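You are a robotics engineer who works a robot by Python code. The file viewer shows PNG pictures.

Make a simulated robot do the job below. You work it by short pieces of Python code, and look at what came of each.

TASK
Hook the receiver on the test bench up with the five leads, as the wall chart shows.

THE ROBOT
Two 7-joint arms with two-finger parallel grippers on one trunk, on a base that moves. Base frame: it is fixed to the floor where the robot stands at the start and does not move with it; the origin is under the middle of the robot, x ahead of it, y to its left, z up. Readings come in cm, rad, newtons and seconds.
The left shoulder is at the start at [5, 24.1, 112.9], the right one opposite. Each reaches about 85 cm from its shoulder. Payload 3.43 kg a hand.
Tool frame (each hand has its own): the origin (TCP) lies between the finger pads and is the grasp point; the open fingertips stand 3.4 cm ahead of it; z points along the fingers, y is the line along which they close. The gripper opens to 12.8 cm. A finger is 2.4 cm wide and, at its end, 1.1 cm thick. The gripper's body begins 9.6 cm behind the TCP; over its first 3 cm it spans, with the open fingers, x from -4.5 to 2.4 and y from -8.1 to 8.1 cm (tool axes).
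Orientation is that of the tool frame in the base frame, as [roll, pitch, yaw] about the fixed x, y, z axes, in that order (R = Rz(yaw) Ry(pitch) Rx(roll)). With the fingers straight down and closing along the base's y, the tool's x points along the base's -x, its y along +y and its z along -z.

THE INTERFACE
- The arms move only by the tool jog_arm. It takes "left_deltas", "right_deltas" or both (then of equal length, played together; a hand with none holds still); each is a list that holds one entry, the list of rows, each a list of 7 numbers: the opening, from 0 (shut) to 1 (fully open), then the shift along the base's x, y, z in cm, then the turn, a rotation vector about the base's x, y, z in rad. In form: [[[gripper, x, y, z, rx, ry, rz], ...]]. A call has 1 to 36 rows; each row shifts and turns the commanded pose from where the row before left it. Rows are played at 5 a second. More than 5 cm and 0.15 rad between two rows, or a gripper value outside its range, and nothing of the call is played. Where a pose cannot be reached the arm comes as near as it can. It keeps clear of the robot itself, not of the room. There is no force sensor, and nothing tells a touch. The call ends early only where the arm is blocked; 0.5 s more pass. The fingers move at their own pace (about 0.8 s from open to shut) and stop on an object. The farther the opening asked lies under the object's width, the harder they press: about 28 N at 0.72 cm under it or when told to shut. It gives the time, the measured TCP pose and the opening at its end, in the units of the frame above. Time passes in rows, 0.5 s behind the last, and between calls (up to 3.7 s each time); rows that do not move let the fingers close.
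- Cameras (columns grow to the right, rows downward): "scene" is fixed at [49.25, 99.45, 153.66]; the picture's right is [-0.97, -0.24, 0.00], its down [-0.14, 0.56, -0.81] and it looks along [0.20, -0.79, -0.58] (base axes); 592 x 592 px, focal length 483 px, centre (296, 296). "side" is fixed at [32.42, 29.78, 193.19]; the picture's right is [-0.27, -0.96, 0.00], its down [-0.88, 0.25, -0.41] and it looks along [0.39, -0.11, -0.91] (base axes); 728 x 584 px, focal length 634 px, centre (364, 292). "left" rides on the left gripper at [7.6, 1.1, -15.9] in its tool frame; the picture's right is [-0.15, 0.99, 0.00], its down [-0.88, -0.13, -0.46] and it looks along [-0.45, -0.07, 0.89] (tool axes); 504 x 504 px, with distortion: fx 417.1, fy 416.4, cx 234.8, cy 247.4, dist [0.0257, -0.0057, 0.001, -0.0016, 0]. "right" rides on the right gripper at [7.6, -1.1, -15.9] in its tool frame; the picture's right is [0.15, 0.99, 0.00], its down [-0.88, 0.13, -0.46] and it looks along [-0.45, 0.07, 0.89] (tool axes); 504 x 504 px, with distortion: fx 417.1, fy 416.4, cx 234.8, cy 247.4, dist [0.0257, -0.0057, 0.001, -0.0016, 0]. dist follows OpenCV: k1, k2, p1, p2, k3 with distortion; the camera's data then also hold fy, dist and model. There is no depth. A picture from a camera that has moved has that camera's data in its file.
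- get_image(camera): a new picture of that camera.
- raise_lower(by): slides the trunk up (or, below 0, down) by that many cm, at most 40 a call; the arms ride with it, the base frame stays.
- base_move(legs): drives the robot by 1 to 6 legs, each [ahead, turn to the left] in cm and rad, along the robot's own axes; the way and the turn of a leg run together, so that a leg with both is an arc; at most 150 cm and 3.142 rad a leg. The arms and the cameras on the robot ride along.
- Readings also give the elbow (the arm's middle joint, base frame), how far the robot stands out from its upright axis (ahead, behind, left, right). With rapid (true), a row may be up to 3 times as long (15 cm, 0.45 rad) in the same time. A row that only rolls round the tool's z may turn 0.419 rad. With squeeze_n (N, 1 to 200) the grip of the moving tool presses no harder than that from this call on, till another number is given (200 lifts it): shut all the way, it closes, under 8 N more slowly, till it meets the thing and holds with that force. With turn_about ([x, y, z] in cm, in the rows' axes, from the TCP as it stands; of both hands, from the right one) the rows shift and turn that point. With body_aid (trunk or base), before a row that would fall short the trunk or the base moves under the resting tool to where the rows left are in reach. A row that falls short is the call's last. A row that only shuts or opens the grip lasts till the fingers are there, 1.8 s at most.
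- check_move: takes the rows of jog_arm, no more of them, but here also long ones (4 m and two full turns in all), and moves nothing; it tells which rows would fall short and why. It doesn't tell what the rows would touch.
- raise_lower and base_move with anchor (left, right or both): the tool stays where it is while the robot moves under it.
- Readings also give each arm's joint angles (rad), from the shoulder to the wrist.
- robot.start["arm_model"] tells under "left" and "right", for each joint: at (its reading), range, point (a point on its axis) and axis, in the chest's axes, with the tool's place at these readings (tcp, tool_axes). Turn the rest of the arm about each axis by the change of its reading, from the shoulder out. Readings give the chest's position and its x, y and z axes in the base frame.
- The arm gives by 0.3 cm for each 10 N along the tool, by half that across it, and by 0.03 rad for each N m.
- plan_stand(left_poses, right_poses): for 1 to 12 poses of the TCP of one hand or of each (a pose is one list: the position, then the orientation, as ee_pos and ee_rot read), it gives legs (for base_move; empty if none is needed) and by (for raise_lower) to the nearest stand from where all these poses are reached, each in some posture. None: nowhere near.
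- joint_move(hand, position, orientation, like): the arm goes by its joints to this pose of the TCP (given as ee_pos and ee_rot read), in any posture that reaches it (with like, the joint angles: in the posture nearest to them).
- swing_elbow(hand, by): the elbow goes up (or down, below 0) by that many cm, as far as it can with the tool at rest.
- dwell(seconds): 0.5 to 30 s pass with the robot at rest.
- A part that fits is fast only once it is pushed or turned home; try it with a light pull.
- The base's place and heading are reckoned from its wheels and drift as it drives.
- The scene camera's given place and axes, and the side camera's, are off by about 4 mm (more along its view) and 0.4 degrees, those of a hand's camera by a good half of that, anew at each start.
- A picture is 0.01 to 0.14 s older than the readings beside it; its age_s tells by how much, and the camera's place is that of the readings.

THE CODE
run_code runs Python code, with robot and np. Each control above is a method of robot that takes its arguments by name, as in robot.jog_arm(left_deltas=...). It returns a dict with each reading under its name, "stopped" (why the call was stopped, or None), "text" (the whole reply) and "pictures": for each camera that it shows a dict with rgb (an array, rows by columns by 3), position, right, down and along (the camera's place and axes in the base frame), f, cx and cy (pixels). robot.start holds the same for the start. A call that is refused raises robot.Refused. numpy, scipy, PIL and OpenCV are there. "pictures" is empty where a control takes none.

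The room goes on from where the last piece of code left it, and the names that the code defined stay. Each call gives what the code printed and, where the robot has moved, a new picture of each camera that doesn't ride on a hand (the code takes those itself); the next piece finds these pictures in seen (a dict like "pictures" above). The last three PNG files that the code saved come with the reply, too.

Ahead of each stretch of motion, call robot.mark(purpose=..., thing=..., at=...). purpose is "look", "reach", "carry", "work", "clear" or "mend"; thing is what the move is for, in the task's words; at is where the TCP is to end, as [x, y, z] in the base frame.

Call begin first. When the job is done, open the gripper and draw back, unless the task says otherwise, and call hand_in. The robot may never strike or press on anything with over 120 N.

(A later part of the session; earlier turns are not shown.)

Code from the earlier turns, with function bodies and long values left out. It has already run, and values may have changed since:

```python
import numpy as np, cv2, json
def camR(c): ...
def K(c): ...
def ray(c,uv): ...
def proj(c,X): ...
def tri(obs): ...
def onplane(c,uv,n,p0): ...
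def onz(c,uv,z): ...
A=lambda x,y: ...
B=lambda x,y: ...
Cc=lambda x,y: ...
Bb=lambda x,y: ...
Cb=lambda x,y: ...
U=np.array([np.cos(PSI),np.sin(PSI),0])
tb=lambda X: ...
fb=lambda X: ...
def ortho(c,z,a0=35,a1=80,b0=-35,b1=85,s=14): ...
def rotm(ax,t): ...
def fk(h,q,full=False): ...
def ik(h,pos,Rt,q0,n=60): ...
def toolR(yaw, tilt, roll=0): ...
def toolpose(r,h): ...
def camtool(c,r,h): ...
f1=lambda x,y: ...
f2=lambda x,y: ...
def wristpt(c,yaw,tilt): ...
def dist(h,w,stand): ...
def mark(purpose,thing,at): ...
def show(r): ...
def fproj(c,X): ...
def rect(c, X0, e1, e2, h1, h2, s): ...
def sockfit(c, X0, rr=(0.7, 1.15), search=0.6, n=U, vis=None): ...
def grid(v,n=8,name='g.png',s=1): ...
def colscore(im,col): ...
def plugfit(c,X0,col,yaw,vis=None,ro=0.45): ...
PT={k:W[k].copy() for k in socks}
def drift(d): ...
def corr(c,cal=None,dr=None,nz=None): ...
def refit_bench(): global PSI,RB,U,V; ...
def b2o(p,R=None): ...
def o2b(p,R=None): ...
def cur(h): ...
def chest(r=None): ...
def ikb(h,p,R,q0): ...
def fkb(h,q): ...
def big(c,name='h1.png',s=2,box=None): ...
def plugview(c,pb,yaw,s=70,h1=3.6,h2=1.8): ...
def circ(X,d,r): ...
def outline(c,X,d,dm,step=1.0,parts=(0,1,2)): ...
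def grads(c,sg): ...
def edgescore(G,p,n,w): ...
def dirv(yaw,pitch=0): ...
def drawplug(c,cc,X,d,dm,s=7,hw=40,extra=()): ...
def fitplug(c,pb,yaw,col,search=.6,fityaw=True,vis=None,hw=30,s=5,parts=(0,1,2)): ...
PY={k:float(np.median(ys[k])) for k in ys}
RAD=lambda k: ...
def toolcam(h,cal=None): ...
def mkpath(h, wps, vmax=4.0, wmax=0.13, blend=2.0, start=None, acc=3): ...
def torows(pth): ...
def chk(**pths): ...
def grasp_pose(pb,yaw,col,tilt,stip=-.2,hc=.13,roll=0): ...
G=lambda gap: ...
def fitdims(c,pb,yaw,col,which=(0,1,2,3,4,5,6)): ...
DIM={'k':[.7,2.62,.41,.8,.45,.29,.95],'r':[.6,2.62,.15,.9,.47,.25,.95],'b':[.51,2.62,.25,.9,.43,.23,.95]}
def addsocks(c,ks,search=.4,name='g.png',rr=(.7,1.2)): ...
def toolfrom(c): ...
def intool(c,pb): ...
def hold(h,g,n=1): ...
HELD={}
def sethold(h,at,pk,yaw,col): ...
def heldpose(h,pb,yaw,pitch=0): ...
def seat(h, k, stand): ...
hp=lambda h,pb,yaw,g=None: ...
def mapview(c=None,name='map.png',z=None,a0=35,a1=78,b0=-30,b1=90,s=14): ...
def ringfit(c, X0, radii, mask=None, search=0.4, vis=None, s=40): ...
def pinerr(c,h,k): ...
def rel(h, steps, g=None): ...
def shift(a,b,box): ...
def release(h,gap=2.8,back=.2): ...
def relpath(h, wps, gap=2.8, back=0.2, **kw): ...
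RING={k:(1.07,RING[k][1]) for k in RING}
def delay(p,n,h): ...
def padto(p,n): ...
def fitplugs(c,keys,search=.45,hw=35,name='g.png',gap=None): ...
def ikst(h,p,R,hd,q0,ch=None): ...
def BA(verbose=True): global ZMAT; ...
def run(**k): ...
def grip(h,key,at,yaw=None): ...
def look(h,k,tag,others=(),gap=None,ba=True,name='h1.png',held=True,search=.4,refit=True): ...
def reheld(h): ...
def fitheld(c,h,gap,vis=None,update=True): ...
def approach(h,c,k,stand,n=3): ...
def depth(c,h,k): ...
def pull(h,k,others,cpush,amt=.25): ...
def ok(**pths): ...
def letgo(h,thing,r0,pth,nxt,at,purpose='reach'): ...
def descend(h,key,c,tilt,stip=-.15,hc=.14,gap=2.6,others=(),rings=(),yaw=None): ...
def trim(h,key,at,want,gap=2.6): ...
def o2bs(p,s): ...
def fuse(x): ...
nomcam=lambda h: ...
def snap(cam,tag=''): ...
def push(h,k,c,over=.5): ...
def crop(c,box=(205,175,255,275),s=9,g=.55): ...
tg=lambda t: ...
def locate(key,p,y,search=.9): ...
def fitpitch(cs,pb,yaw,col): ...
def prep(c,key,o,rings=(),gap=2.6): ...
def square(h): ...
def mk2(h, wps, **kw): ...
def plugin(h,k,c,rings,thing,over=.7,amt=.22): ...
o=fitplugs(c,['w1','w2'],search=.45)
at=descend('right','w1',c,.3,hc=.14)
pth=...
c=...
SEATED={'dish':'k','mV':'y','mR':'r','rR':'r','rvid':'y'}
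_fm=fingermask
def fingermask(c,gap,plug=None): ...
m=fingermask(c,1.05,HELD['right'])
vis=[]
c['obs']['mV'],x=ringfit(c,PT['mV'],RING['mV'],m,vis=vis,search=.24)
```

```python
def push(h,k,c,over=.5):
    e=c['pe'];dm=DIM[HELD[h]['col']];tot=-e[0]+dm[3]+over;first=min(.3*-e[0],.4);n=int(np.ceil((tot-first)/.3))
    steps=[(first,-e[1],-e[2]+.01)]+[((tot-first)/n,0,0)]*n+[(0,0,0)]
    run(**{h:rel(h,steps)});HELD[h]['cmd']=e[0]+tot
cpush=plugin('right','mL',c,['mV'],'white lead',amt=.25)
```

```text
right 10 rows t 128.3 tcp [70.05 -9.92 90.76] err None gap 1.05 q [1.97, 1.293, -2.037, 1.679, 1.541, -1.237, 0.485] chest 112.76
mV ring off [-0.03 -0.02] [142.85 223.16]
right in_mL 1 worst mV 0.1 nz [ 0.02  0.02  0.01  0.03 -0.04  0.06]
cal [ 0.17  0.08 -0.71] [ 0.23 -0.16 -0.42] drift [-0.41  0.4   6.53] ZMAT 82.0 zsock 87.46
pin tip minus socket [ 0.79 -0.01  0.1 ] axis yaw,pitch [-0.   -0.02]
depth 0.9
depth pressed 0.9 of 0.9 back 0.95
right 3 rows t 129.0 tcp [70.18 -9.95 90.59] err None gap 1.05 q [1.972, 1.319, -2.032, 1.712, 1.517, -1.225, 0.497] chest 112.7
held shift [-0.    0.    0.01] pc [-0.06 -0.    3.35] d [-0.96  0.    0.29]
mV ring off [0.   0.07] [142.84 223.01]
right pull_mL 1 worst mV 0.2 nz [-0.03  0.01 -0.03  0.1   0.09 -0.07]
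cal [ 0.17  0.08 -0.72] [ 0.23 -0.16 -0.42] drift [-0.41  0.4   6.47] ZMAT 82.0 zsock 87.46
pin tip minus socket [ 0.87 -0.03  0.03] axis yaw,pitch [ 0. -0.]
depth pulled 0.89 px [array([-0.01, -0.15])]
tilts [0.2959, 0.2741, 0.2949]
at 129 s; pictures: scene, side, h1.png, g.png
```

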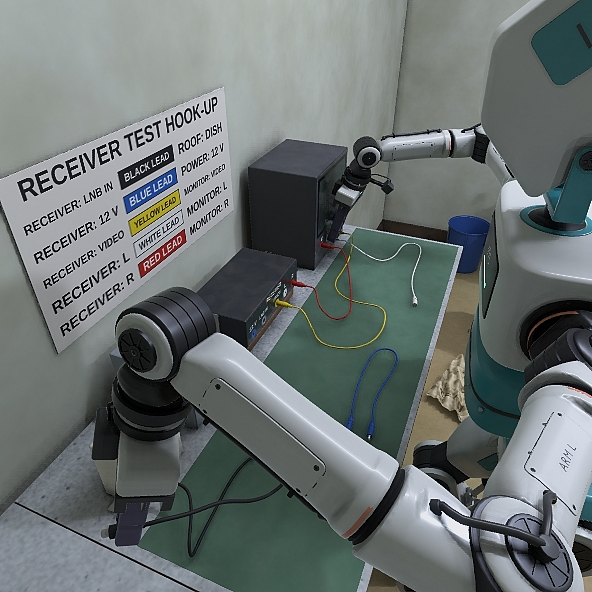

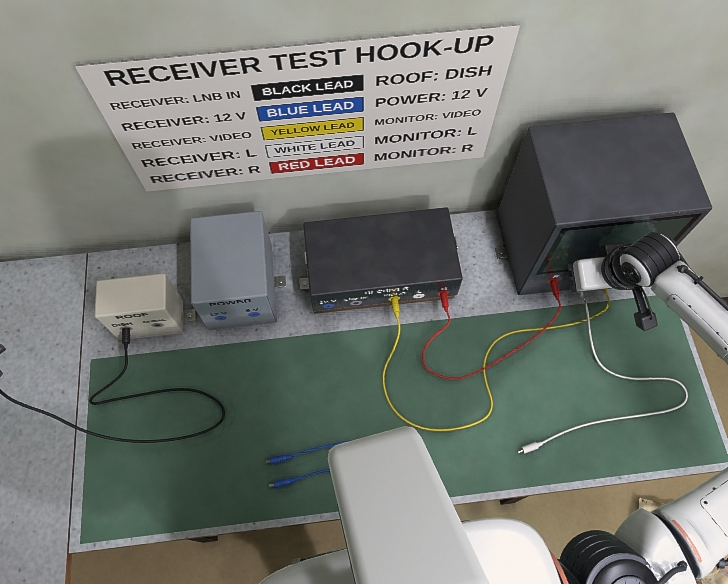

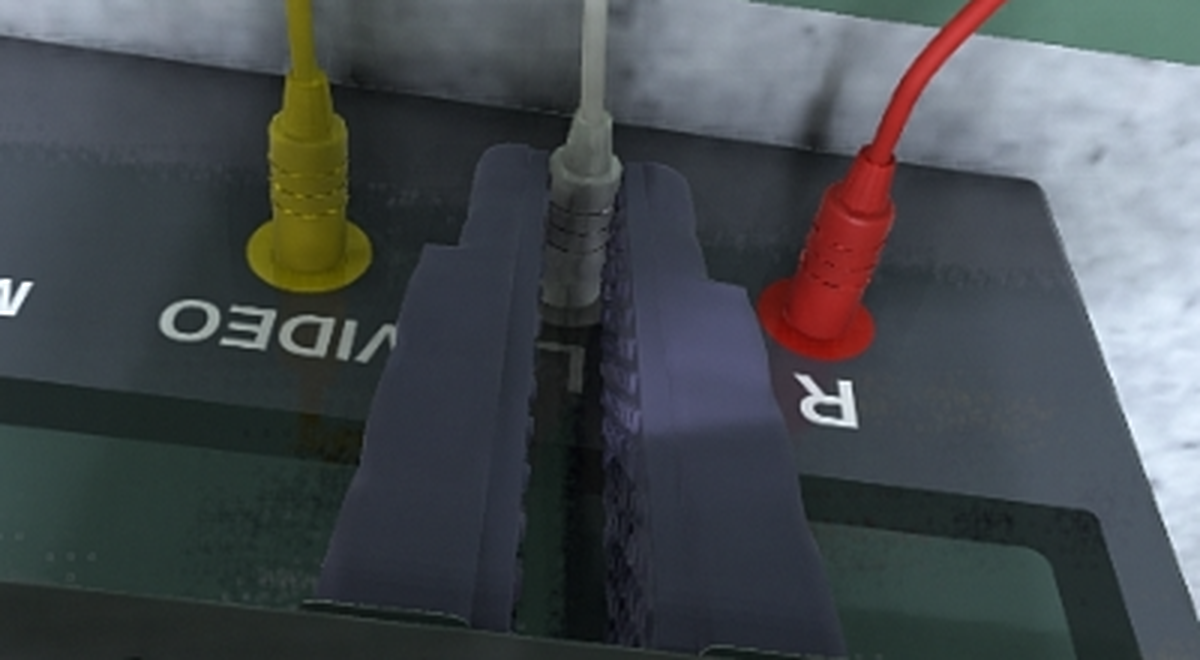

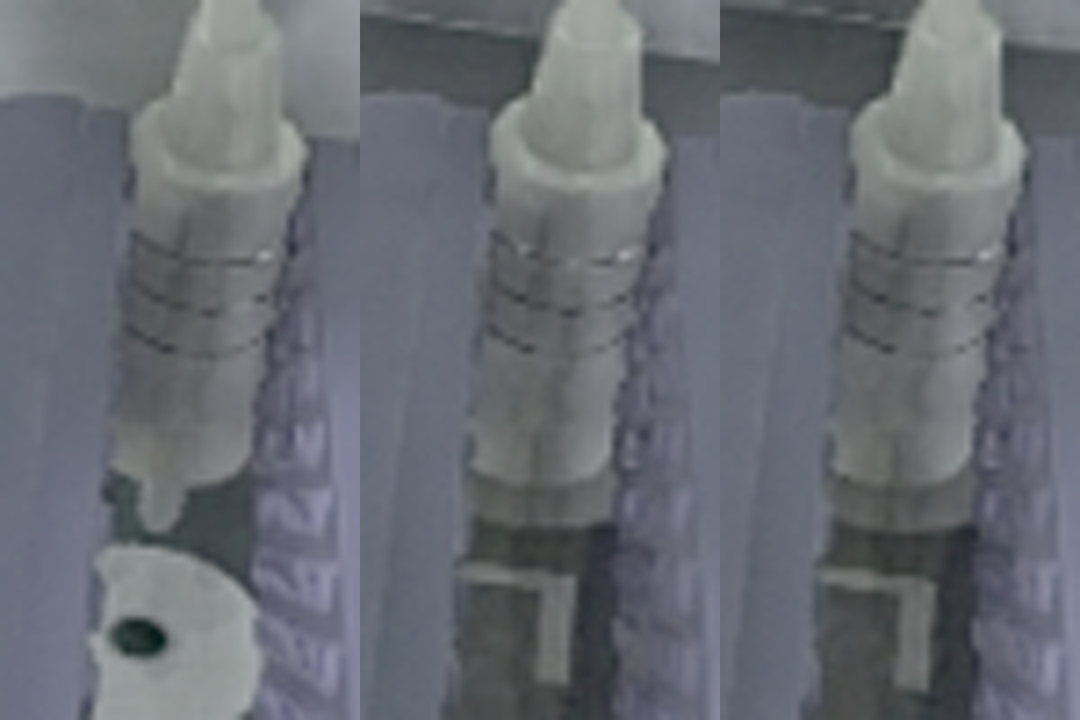

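```python
SEATED['mL']='w'
locate('w2c',tb(PT['w2']),PY['w2'])
p0,R0=cur('right');key='w2c';t=.25
pg,Rg=grasp_pose(tb(PT[key]),PY[key],'w',t,stip=-.15);pre=pg-Rg[:,2]*6
wps=[(p0-R0[:,2]*5,None,None),(np.array([58,-5,97.]),toolR(.7,.27),None),(pre+[2,-1,3],toolR(1.65,t),None),(pre,Rg,None)]
r0,pth=relpath('right',wps+[(pg,Rg,None)],gap=2.6,blend=3)
if ok(right=pth):
    r0,pth=relpath('right',wps,gap=2.6,blend=3)
    letgo('right','white lead',r0,pth,'white lead',pg)
    c=snap('right','pre_w2');big(c,'h1.png',1.5);o=fitplugs(c,[key],search=.45)
else: chk(right=pth)
```

```text
w2c [44.   4.2 82.6] 1.7944132966531157
right 18 rows t 134.1 tcp [44.4   1.64 91.61] err [-0.15 -0.14  0.09  3.7  -2.73 -1.65] gap 2.58 q [2.033, 1.751, -1.915, 2.44, 1.812, -1.564, -0.974] chest 112.67
w2c [44.04  4.2  82.6 ] 1.794 was [44.   4.2 82.6] 1.794
at 134 s; pictures: scene, side, g0.png, h1.png, g.png
```

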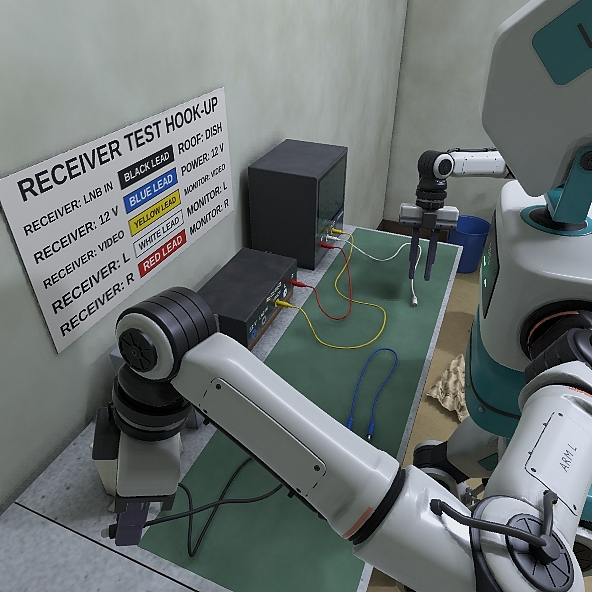

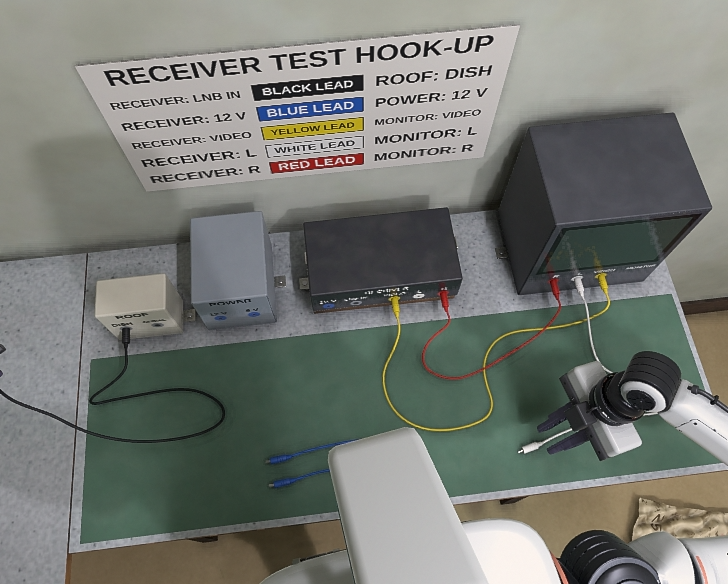

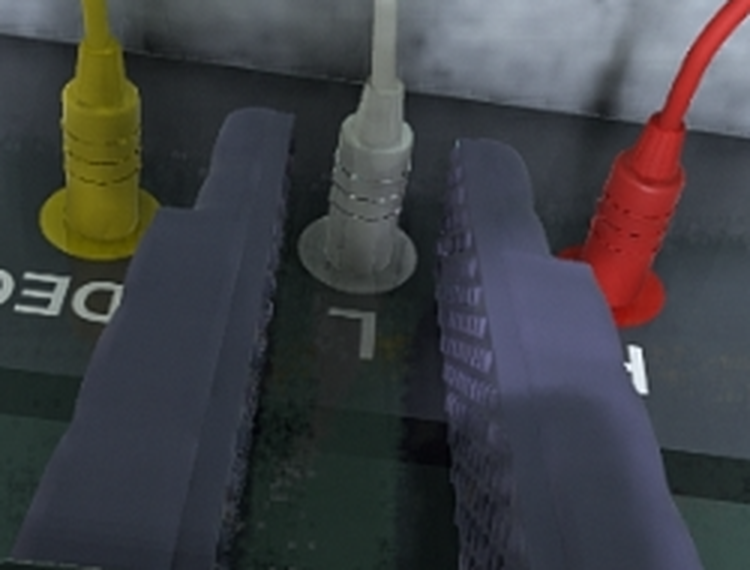

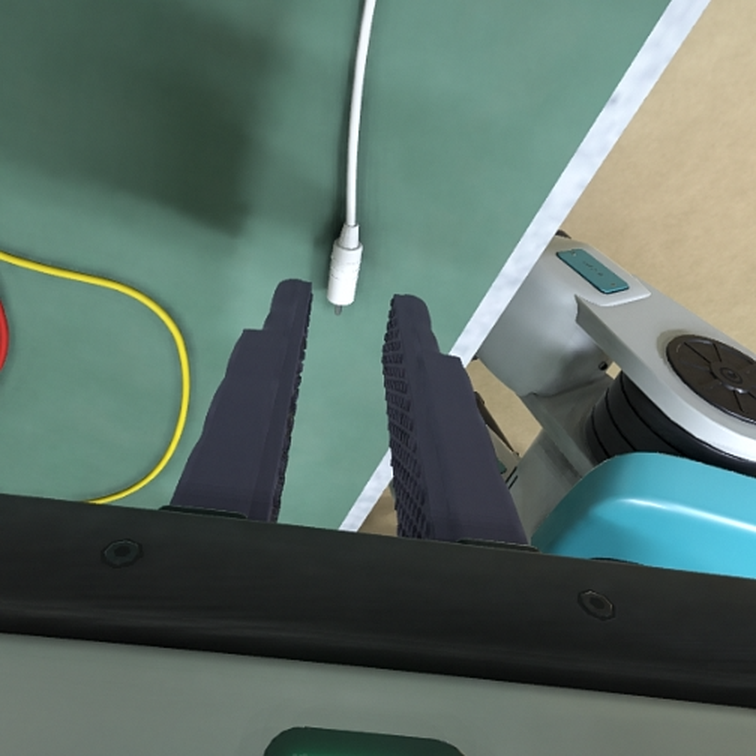

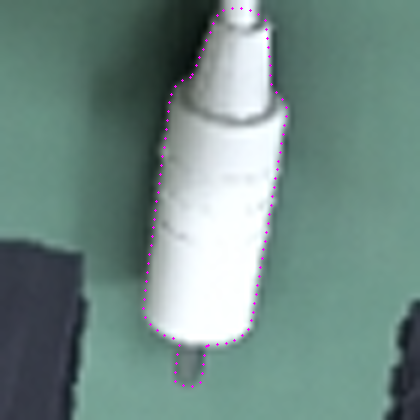

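```python
prep(c,'w2c',o)
at=descend('right','w2c',c,.25,hc=.17)
```

```text
right pre_w2 1 worst w2c 0.0 nz [ 0.  0.  0.  0. -0. -0.]
cal [ 0.17  0.08 -0.72] [ 0.23 -0.16 -0.42] drift [-0.41  0.4   6.47] ZMAT 82.0 zsock 87.46
right 6 rows t 135.7 tcp [44.23  3.33 85.85] err [-0.04  0.1   0.1   0.21  3.62 -1.49] gap 2.58 q [1.881, 1.695, -2.047, 2.456, 1.621, -1.346, -0.944] chest 112.67
w2c [44.01  4.28 82.6 ] 1.789 was [44.04  4.2  82.6 ] 1.794
right at_w2c 1 worst w2c 0.2 nz [ 0.01 -0.02 -0.02 -0.06 -0.02 -0.01]
cal [ 0.17  0.08 -0.71] [ 0.23 -0.16 -0.42] drift [-0.41  0.4   6.5 ] ZMAT 82.0 zsock 87.46
in tool [-0.16  0.03  3.35] wanted [-0.18  0.    3.3 ]
at 136 s; pictures: scene, side, g.png, h1.png
```

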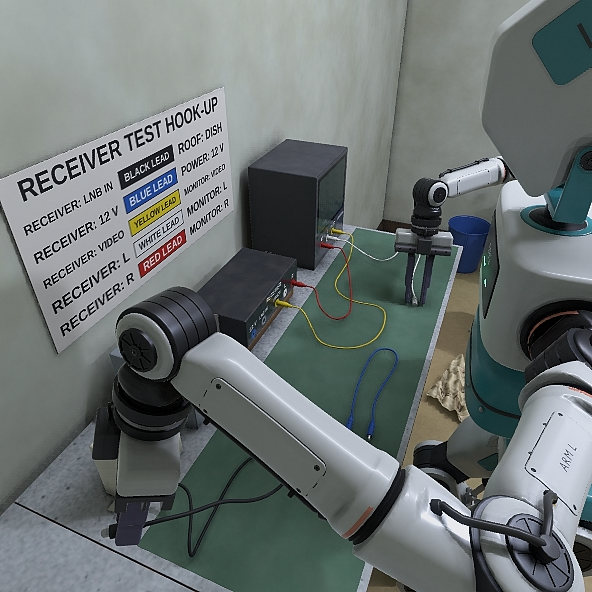

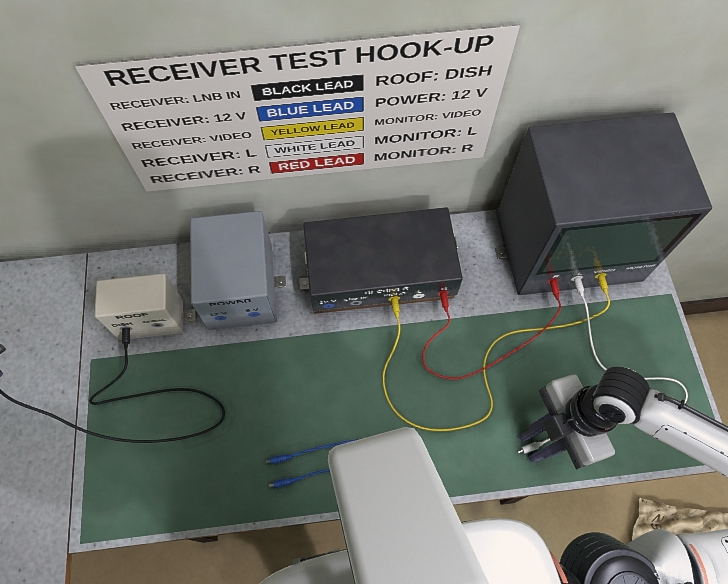

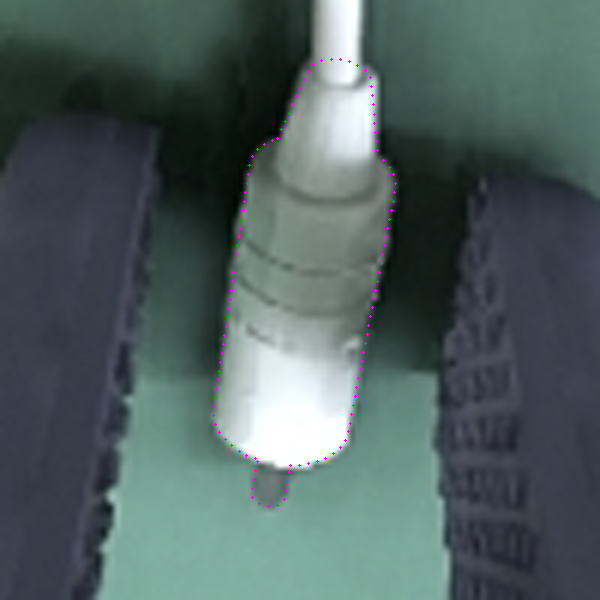

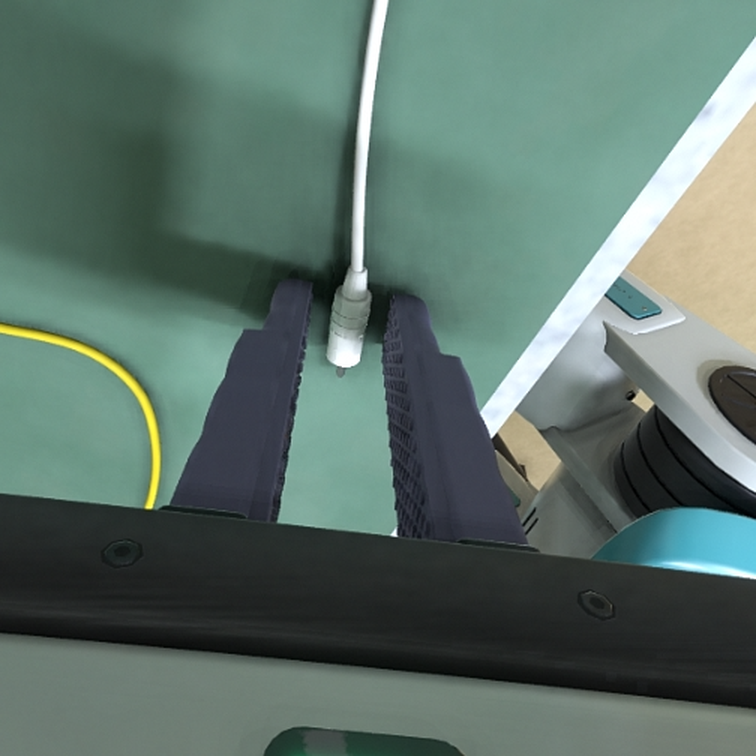

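```python
grip('right','w2c',at);square('right')
bL=tb(PT['rL'])[1]
pth=mk2('right',[hp('right',[45,5.5,86.5],1.7),hp('right',[51,15,92],1.0),hp('right',[63,bL,93],.15),hp('right',[68.2,bL,89.5],0),hp('right',seat('right','rL',1.1),0)],vmax=3.0,blend=2.0)
if ok(right=pth):
    mark('carry','white lead',b2o(pth[1][-1][0]))
    run(right=pth)
    mapview(snap('side'),b0=-30,b1=95,a0=35,s=13)
    c=look('right','rL','pre_rL',['rL','rR','rlnb'],search=.3)
else: chk(right=pth)
```

```text
right 1 rows t 136.5 tcp [44.23  3.33 85.84] err None gap 1.05 q [1.881, 1.695, -2.047, 2.456, 1.621, -1.346, -0.944] chest 112.67
held [-0.16  0.    3.35] [-0.97  0.    0.25] tilt 0.251
held shift [-0.    0.01 -0.  ] pc [-0.15  0.01  3.35] d [-0.97 -0.    0.25]
right 20 rows t 140.8 tcp [67.98 19.62 90.84] err [-0.16  0.08  0.16 -0.57 -3.18  2.33] gap 1.04 q [1.965, 0.595, -2.051, 1.815, 1.583, -1.18, 1.283] chest 112.85
held shift [0.04 0.01 0.03] pc [-0.2   0.    3.36] d [-0.97  0.01  0.25]
rL ring off [ 0.02 -0.11] [222.32 261.72]
rR ring off [-0.01 -0.06] [141.6 251.6]
rlnb ring off [ 0.04 -0.11] [419.41 287.47]
right pre_rL 3 worst rL 0.8 nz [ 0.04 -0.01  0.04  0.52 -0.27 -0.36]
cal [ 0.17  0.08 -0.71] [ 0.22 -0.16 -0.41] drift [-0.4   0.4   6.49] ZMAT 82.0 zsock 87.46
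pin tip minus socket [-1.13  0.07  0.14] axis yaw,pitch [0. 0.]
at 141 s; pictures: scene, side, map.png, g.png, h1.png
```

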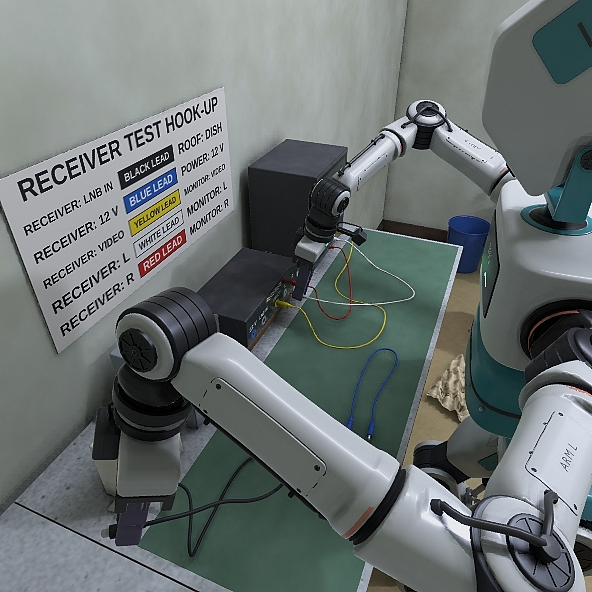

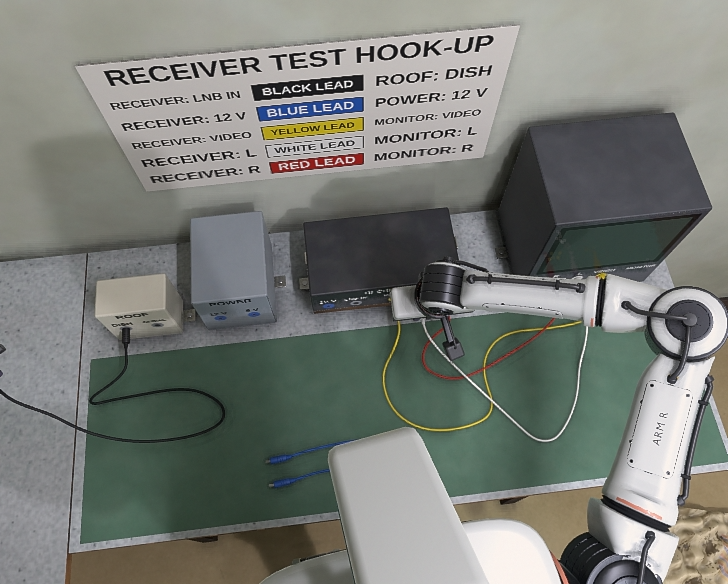

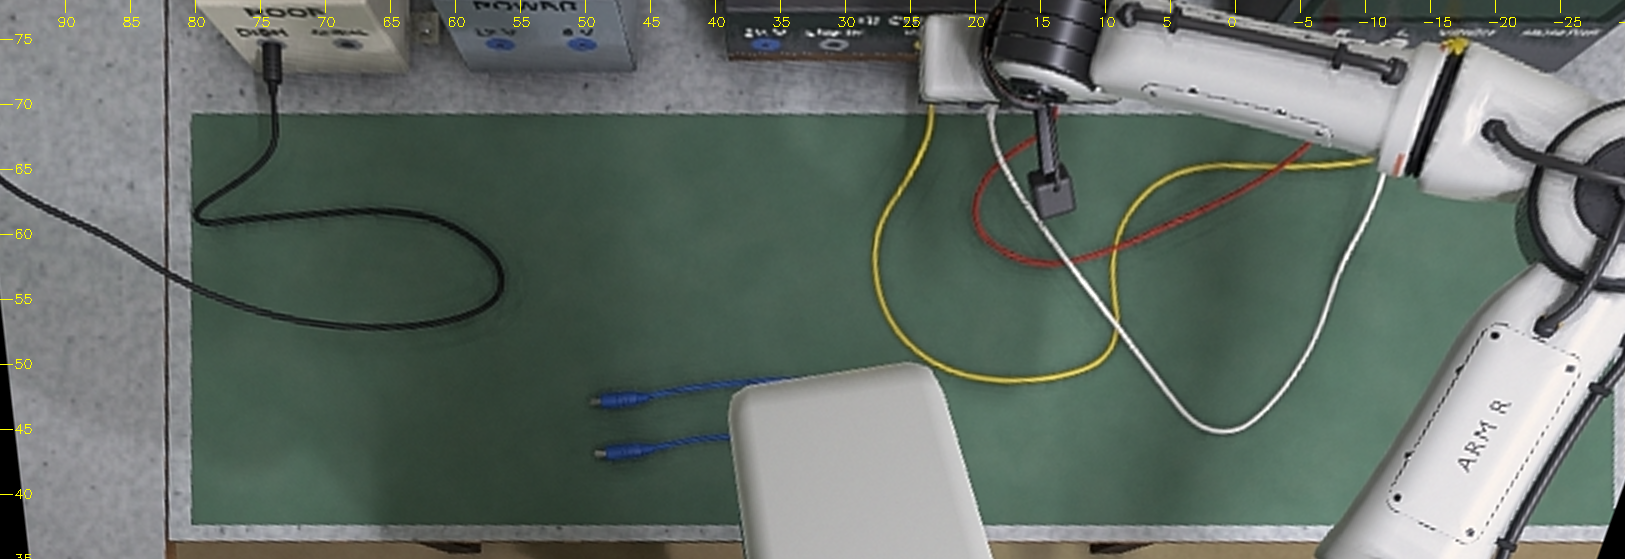

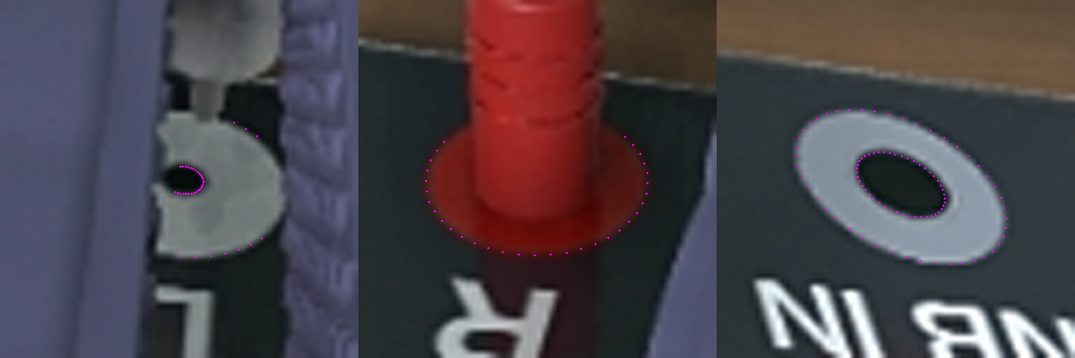

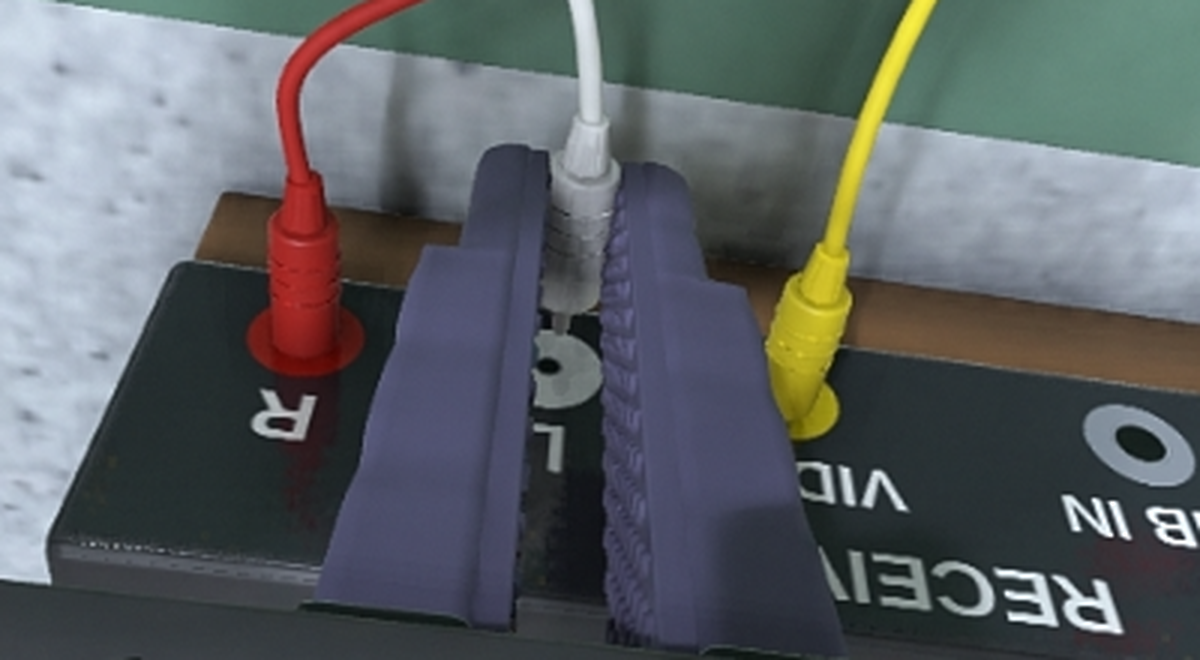

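```python
import inspect
print(c['pe'], HELD.keys(), SEATED)
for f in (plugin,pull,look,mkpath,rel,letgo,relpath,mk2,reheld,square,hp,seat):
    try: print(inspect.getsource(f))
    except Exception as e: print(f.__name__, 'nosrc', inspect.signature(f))
print(cur('right'),cur('left'))
for h in HELD: print(h,{k:v for k,v in HELD[h].items() if k not in('c',)} if HELD[h] else None)
```

```text
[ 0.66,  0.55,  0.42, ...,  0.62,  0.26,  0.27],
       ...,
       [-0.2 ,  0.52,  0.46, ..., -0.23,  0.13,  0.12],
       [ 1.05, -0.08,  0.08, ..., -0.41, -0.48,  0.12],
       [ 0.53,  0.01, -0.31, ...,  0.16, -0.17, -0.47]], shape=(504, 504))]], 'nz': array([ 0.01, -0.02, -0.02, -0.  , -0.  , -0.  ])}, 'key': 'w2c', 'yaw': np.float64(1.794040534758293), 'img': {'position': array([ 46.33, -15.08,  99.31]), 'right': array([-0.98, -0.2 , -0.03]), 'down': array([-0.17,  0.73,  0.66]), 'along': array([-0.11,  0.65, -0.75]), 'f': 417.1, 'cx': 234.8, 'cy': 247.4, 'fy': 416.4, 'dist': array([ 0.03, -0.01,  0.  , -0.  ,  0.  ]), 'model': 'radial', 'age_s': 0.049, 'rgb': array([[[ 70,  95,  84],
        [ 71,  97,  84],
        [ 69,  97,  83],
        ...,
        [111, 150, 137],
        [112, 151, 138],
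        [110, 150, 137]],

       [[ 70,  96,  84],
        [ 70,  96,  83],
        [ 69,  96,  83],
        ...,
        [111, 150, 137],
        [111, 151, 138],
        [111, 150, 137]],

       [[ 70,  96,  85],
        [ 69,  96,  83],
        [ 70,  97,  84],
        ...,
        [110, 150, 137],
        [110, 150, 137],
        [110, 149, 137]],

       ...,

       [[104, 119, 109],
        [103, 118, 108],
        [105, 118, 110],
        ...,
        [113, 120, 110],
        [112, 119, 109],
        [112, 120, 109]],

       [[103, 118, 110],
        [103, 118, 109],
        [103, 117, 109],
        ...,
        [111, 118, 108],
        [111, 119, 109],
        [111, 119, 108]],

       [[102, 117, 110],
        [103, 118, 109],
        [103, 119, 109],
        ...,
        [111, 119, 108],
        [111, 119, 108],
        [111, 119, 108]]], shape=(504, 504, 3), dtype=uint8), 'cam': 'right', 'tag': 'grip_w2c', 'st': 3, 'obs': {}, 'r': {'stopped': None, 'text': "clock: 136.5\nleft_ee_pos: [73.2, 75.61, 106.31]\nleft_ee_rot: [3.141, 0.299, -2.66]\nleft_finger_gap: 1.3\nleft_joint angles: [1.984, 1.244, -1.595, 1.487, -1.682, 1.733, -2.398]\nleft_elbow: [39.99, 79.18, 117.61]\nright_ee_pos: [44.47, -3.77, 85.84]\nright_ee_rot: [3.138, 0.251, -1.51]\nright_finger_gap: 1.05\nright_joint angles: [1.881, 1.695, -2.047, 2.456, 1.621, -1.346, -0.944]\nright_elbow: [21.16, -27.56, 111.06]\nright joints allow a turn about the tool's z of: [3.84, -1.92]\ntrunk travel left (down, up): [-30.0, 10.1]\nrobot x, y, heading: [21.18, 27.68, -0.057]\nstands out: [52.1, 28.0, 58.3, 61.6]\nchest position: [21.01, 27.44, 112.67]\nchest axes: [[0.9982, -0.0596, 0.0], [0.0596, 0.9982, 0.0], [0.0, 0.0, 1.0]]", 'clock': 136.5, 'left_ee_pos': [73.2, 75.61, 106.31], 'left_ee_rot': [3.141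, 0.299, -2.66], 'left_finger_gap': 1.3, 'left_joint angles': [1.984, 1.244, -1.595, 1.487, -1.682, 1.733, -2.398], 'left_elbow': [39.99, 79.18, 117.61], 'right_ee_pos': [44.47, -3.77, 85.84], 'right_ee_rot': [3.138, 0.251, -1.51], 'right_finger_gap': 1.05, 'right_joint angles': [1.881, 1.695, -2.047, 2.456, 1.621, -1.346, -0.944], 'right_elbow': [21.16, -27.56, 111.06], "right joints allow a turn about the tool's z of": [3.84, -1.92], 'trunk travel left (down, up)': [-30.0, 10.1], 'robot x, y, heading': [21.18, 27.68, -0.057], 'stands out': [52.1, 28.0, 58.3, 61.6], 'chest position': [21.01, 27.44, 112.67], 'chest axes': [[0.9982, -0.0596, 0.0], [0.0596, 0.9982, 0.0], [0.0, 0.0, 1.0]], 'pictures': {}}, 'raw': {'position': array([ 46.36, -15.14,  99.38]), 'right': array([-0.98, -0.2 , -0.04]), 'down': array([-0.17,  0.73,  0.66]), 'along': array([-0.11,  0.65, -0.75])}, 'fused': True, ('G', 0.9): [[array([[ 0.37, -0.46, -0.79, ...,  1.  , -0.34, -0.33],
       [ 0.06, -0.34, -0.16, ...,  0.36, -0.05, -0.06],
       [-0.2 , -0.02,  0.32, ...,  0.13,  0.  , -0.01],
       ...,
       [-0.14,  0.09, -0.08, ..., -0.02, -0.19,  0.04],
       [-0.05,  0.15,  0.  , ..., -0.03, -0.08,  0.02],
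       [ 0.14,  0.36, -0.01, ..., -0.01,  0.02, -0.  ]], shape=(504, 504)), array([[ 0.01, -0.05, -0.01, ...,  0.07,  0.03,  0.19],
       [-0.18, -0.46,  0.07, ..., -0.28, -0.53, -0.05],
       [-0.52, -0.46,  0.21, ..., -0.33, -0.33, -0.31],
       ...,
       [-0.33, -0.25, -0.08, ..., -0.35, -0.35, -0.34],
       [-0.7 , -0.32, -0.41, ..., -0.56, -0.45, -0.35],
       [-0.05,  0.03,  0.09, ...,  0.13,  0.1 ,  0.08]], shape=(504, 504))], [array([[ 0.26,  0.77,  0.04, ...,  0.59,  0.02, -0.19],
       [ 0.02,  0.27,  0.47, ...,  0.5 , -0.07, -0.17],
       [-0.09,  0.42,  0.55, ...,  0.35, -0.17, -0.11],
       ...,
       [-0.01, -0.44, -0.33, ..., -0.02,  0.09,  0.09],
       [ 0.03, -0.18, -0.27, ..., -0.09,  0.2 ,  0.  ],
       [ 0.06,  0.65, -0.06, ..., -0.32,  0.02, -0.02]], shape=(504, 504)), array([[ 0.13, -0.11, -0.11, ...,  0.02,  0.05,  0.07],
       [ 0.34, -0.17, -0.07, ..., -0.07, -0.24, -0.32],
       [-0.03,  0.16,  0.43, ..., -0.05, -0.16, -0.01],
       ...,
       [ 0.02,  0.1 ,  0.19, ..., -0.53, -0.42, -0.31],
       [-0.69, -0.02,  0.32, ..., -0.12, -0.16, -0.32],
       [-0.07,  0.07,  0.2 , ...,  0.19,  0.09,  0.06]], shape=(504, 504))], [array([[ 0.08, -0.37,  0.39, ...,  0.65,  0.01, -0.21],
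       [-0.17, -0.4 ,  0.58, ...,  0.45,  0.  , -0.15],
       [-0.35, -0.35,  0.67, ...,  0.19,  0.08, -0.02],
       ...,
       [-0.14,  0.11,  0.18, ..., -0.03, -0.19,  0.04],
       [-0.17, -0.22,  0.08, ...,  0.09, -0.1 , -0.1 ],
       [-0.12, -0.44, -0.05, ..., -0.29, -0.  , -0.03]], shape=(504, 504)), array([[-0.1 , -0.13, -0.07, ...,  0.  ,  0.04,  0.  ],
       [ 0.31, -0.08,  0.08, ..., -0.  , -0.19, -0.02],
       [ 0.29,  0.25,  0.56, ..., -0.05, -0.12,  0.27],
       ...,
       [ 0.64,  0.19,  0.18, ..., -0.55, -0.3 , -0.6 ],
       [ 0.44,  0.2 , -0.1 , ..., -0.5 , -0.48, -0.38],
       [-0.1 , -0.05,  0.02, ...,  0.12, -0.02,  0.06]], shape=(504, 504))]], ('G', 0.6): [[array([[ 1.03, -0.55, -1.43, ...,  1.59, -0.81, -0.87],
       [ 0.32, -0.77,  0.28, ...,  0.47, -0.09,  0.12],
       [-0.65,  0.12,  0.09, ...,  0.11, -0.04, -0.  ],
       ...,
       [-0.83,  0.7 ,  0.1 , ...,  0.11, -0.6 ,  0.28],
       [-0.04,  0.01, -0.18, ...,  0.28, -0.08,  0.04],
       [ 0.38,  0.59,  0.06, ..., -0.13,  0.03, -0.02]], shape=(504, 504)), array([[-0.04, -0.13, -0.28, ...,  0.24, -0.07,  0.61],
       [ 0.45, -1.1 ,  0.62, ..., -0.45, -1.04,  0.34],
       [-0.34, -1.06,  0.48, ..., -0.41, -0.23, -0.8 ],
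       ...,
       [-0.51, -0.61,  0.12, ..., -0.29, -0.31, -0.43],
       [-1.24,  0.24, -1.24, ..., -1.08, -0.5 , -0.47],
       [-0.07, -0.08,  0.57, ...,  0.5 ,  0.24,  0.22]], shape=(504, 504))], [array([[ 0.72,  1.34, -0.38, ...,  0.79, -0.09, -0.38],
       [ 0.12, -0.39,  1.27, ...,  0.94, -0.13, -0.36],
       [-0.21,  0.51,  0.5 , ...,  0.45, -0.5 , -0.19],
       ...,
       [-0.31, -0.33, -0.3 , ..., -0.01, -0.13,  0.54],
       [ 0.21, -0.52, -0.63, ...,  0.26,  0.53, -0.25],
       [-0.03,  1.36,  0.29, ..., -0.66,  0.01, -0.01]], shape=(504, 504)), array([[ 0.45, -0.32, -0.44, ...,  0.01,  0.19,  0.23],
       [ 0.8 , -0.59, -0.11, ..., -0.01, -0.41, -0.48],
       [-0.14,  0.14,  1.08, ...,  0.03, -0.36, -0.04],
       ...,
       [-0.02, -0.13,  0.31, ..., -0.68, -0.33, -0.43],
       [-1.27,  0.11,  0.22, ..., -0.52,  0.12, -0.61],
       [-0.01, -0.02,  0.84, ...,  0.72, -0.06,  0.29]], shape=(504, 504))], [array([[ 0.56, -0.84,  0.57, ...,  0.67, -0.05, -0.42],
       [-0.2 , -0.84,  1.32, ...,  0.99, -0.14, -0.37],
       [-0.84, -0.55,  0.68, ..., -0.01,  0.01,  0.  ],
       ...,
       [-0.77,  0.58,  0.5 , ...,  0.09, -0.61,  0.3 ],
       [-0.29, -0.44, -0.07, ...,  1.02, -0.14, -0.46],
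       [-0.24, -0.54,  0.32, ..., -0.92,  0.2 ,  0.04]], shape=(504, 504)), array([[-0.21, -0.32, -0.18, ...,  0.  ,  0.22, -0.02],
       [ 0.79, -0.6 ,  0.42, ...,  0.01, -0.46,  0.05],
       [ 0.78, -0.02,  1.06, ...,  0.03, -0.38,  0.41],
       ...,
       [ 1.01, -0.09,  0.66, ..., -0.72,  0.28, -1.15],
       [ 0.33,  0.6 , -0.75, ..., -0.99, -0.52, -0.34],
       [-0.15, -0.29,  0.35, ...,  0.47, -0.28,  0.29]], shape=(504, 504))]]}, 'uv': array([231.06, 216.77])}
at 141 s; pictures: none, as the robot has not moved
```

```python
print(c['pe'], list(HELD.keys()), SEATED)
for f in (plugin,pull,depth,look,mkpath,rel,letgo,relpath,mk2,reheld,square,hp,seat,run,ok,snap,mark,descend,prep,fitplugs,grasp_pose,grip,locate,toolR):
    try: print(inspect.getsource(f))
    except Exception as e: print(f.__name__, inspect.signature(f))
print(cur('right'),cur('left'))
for h in HELD: print(h,[ (k, v if k not in('img','F','fit','o') and not isinstance(v,dict) else '..') for k,v in HELD[h].items()])
```

```text
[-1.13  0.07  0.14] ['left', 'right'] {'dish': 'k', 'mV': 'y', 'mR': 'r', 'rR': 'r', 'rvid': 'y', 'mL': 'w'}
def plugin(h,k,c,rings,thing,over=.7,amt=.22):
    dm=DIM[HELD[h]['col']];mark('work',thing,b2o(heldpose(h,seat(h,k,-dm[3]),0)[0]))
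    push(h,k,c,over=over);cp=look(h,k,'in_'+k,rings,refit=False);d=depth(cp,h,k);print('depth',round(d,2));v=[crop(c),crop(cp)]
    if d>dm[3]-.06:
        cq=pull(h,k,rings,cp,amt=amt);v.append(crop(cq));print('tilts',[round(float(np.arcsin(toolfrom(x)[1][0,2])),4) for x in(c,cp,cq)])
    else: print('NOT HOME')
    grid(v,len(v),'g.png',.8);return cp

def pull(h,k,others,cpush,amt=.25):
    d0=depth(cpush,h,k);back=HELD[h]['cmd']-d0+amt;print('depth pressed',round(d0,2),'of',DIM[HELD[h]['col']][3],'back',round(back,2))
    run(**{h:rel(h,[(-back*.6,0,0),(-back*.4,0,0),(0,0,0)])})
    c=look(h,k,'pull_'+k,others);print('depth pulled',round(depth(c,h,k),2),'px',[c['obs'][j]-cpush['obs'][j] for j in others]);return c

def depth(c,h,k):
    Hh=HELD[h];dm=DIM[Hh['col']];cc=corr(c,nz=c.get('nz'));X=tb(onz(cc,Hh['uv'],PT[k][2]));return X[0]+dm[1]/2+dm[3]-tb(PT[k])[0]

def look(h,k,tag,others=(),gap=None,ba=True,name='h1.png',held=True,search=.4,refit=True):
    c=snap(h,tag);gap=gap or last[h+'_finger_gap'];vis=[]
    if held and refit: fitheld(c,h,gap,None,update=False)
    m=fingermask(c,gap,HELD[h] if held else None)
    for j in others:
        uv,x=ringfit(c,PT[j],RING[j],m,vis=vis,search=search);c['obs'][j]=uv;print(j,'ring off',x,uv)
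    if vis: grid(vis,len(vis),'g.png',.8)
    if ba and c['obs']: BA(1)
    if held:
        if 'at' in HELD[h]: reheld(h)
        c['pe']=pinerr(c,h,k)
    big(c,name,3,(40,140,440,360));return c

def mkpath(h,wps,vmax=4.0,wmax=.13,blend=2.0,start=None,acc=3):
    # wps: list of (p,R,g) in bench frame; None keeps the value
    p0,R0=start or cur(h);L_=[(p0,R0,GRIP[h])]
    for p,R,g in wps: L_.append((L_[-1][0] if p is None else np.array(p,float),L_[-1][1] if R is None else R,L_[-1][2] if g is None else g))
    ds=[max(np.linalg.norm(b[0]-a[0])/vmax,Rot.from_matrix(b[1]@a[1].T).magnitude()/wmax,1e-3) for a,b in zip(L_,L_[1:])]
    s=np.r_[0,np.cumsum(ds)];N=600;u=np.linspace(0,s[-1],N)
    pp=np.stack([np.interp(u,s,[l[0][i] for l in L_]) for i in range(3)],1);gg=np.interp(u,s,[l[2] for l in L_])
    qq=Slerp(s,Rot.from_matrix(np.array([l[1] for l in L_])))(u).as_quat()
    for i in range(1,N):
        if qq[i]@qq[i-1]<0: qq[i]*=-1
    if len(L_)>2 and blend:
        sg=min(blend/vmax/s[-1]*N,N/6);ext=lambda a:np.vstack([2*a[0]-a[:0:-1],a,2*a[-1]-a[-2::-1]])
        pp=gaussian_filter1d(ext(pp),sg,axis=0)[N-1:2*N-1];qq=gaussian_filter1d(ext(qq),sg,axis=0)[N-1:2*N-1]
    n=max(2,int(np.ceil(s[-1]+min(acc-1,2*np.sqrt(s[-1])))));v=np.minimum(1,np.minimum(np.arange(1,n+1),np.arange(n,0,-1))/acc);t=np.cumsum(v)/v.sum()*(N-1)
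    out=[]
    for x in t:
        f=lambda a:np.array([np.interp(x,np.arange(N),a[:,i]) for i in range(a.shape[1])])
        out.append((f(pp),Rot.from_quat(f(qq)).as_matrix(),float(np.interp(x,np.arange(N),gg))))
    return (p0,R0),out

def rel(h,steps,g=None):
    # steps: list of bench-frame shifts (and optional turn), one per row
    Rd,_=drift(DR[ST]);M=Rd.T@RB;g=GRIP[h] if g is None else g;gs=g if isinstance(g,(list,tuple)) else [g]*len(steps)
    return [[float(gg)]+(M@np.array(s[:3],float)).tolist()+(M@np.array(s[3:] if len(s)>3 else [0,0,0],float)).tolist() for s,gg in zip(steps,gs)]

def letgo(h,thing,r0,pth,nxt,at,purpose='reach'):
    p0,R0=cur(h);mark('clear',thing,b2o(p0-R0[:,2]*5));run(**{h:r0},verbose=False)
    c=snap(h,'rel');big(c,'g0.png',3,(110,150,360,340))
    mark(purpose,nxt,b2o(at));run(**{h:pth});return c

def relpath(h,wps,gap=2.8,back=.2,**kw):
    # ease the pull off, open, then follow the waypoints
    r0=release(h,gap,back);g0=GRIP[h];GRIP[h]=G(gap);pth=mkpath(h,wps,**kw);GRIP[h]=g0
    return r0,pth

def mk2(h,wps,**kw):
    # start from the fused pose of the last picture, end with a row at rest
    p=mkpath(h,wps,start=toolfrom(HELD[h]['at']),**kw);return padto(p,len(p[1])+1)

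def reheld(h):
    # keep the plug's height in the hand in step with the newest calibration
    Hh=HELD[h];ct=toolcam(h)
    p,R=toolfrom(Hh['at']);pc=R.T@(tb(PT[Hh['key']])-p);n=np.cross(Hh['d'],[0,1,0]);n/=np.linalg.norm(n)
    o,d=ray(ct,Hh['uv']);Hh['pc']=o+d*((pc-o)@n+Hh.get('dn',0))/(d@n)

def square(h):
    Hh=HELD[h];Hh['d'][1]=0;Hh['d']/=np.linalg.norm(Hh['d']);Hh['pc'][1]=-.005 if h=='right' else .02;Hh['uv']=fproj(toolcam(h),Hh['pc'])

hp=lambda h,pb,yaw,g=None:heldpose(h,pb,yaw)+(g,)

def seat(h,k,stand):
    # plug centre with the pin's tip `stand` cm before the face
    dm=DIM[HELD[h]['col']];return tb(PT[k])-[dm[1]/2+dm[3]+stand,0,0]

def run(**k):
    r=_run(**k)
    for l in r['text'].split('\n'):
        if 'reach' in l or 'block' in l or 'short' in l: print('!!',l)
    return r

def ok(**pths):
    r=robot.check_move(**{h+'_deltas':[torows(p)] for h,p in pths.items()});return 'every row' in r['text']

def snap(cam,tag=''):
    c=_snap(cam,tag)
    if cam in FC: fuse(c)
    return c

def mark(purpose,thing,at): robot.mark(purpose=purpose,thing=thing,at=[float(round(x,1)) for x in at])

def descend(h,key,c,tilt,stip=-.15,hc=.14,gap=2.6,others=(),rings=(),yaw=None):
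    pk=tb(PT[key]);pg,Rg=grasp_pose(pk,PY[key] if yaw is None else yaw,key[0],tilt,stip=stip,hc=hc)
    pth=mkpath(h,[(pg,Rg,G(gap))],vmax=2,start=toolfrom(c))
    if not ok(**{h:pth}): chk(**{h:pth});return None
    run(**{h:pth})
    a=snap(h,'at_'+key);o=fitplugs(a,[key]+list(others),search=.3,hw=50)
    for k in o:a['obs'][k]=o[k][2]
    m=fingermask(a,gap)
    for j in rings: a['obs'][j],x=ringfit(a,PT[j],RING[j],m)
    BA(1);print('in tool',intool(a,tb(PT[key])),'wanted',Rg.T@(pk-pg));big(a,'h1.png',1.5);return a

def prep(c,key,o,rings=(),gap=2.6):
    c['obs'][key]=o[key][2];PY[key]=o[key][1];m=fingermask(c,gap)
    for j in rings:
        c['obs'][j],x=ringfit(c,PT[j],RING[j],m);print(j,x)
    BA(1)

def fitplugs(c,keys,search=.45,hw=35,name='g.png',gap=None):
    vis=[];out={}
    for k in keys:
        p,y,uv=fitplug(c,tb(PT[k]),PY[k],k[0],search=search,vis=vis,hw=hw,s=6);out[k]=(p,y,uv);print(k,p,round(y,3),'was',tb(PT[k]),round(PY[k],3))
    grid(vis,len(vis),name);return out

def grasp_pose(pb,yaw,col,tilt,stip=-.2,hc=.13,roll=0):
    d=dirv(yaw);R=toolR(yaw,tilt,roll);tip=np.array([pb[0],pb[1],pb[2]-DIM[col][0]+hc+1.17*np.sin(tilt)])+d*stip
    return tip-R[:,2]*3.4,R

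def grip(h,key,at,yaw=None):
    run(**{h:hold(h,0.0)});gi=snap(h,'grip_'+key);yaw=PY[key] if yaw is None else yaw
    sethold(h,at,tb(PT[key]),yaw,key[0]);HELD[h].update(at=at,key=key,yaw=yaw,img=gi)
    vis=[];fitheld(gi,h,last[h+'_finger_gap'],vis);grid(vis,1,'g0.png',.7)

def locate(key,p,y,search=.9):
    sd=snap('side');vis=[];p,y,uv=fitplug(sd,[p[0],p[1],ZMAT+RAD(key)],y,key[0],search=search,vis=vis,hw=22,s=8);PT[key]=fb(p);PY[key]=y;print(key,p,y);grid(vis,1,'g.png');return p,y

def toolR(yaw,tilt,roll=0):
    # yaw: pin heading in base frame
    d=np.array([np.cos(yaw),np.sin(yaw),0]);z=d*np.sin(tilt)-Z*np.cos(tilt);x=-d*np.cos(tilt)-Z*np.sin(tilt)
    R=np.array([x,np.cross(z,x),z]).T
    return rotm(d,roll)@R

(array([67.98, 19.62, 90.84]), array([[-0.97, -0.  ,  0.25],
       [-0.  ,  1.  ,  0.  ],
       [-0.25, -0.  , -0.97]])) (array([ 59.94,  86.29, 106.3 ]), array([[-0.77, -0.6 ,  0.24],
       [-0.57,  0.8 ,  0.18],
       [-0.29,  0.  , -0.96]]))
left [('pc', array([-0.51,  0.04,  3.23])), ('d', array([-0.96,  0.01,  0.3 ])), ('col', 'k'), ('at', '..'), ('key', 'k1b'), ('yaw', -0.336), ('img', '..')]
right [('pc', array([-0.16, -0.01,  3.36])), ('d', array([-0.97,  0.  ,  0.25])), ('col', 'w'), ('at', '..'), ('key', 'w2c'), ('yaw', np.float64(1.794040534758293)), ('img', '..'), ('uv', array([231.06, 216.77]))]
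at 141 s; pictures: none, as the robot has not moved
```

```python
cpush=plugin('right','rL',c,['rR','rlnb'],'white lead',amt=.25)
```

```text
right 10 rows t 142.9 tcp [70.12 19.56 90.77] err None gap 1.04 q [1.93, 0.569, -2.033, 1.702, 1.621, -1.192, 1.194] chest 112.9
rR ring off [-0.05 -0.  ] [142.46 225.19]
rlnb ring off [ 0.02 -0.03] [437.76 264.79]
right in_rL 2 worst rR 0.4 nz [ 0.05  0.03 -0.04  0.25 -0.07 -0.52]
cal [ 0.17  0.08 -0.72] [ 0.23 -0.17 -0.41] drift [-0.4   0.4   6.49] ZMAT 82.0 zsock 87.46
pin tip minus socket [ 0.87 -0.02 -0.  ] axis yaw,pitch [ 0.   -0.02]
depth 0.89
depth pressed 0.89 of 0.9 back 0.96
right 3 rows t 143.6 tcp [70.13 19.53 90.65] err None gap 1.04 q [1.937, 0.583, -2.035, 1.738, 1.588, -1.18, 1.227] chest 112.92
held shift [0.   0.01 0.02] pc [-0.16  0.01  3.36] d [-0.97  0.01  0.25]
rR ring off [-0.02 -0.  ] [142.36 225.45]
rlnb ring off [-0.02 -0.01] [437.47 264.46]
right pull_rL 2 worst rlnb 0.1 nz [ 0.    0.02  0.    0.16 -0.03 -0.06]
cal [ 0.17  0.08 -0.72] [ 0.23 -0.17 -0.41] drift [-0.4   0.4   6.49] ZMAT 82.0 zsock 87.46
pin tip minus socket [ 0.87 -0.02  0.01] axis yaw,pitch [0.   0.01]
depth pulled 0.86 px [array([-0.1 ,  0.26]), array([-0.29, -0.33])]
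tilts [0.2541, 0.2341, 0.2576]
at 144 s; pictures: scene, side, h1.png, g.png
```

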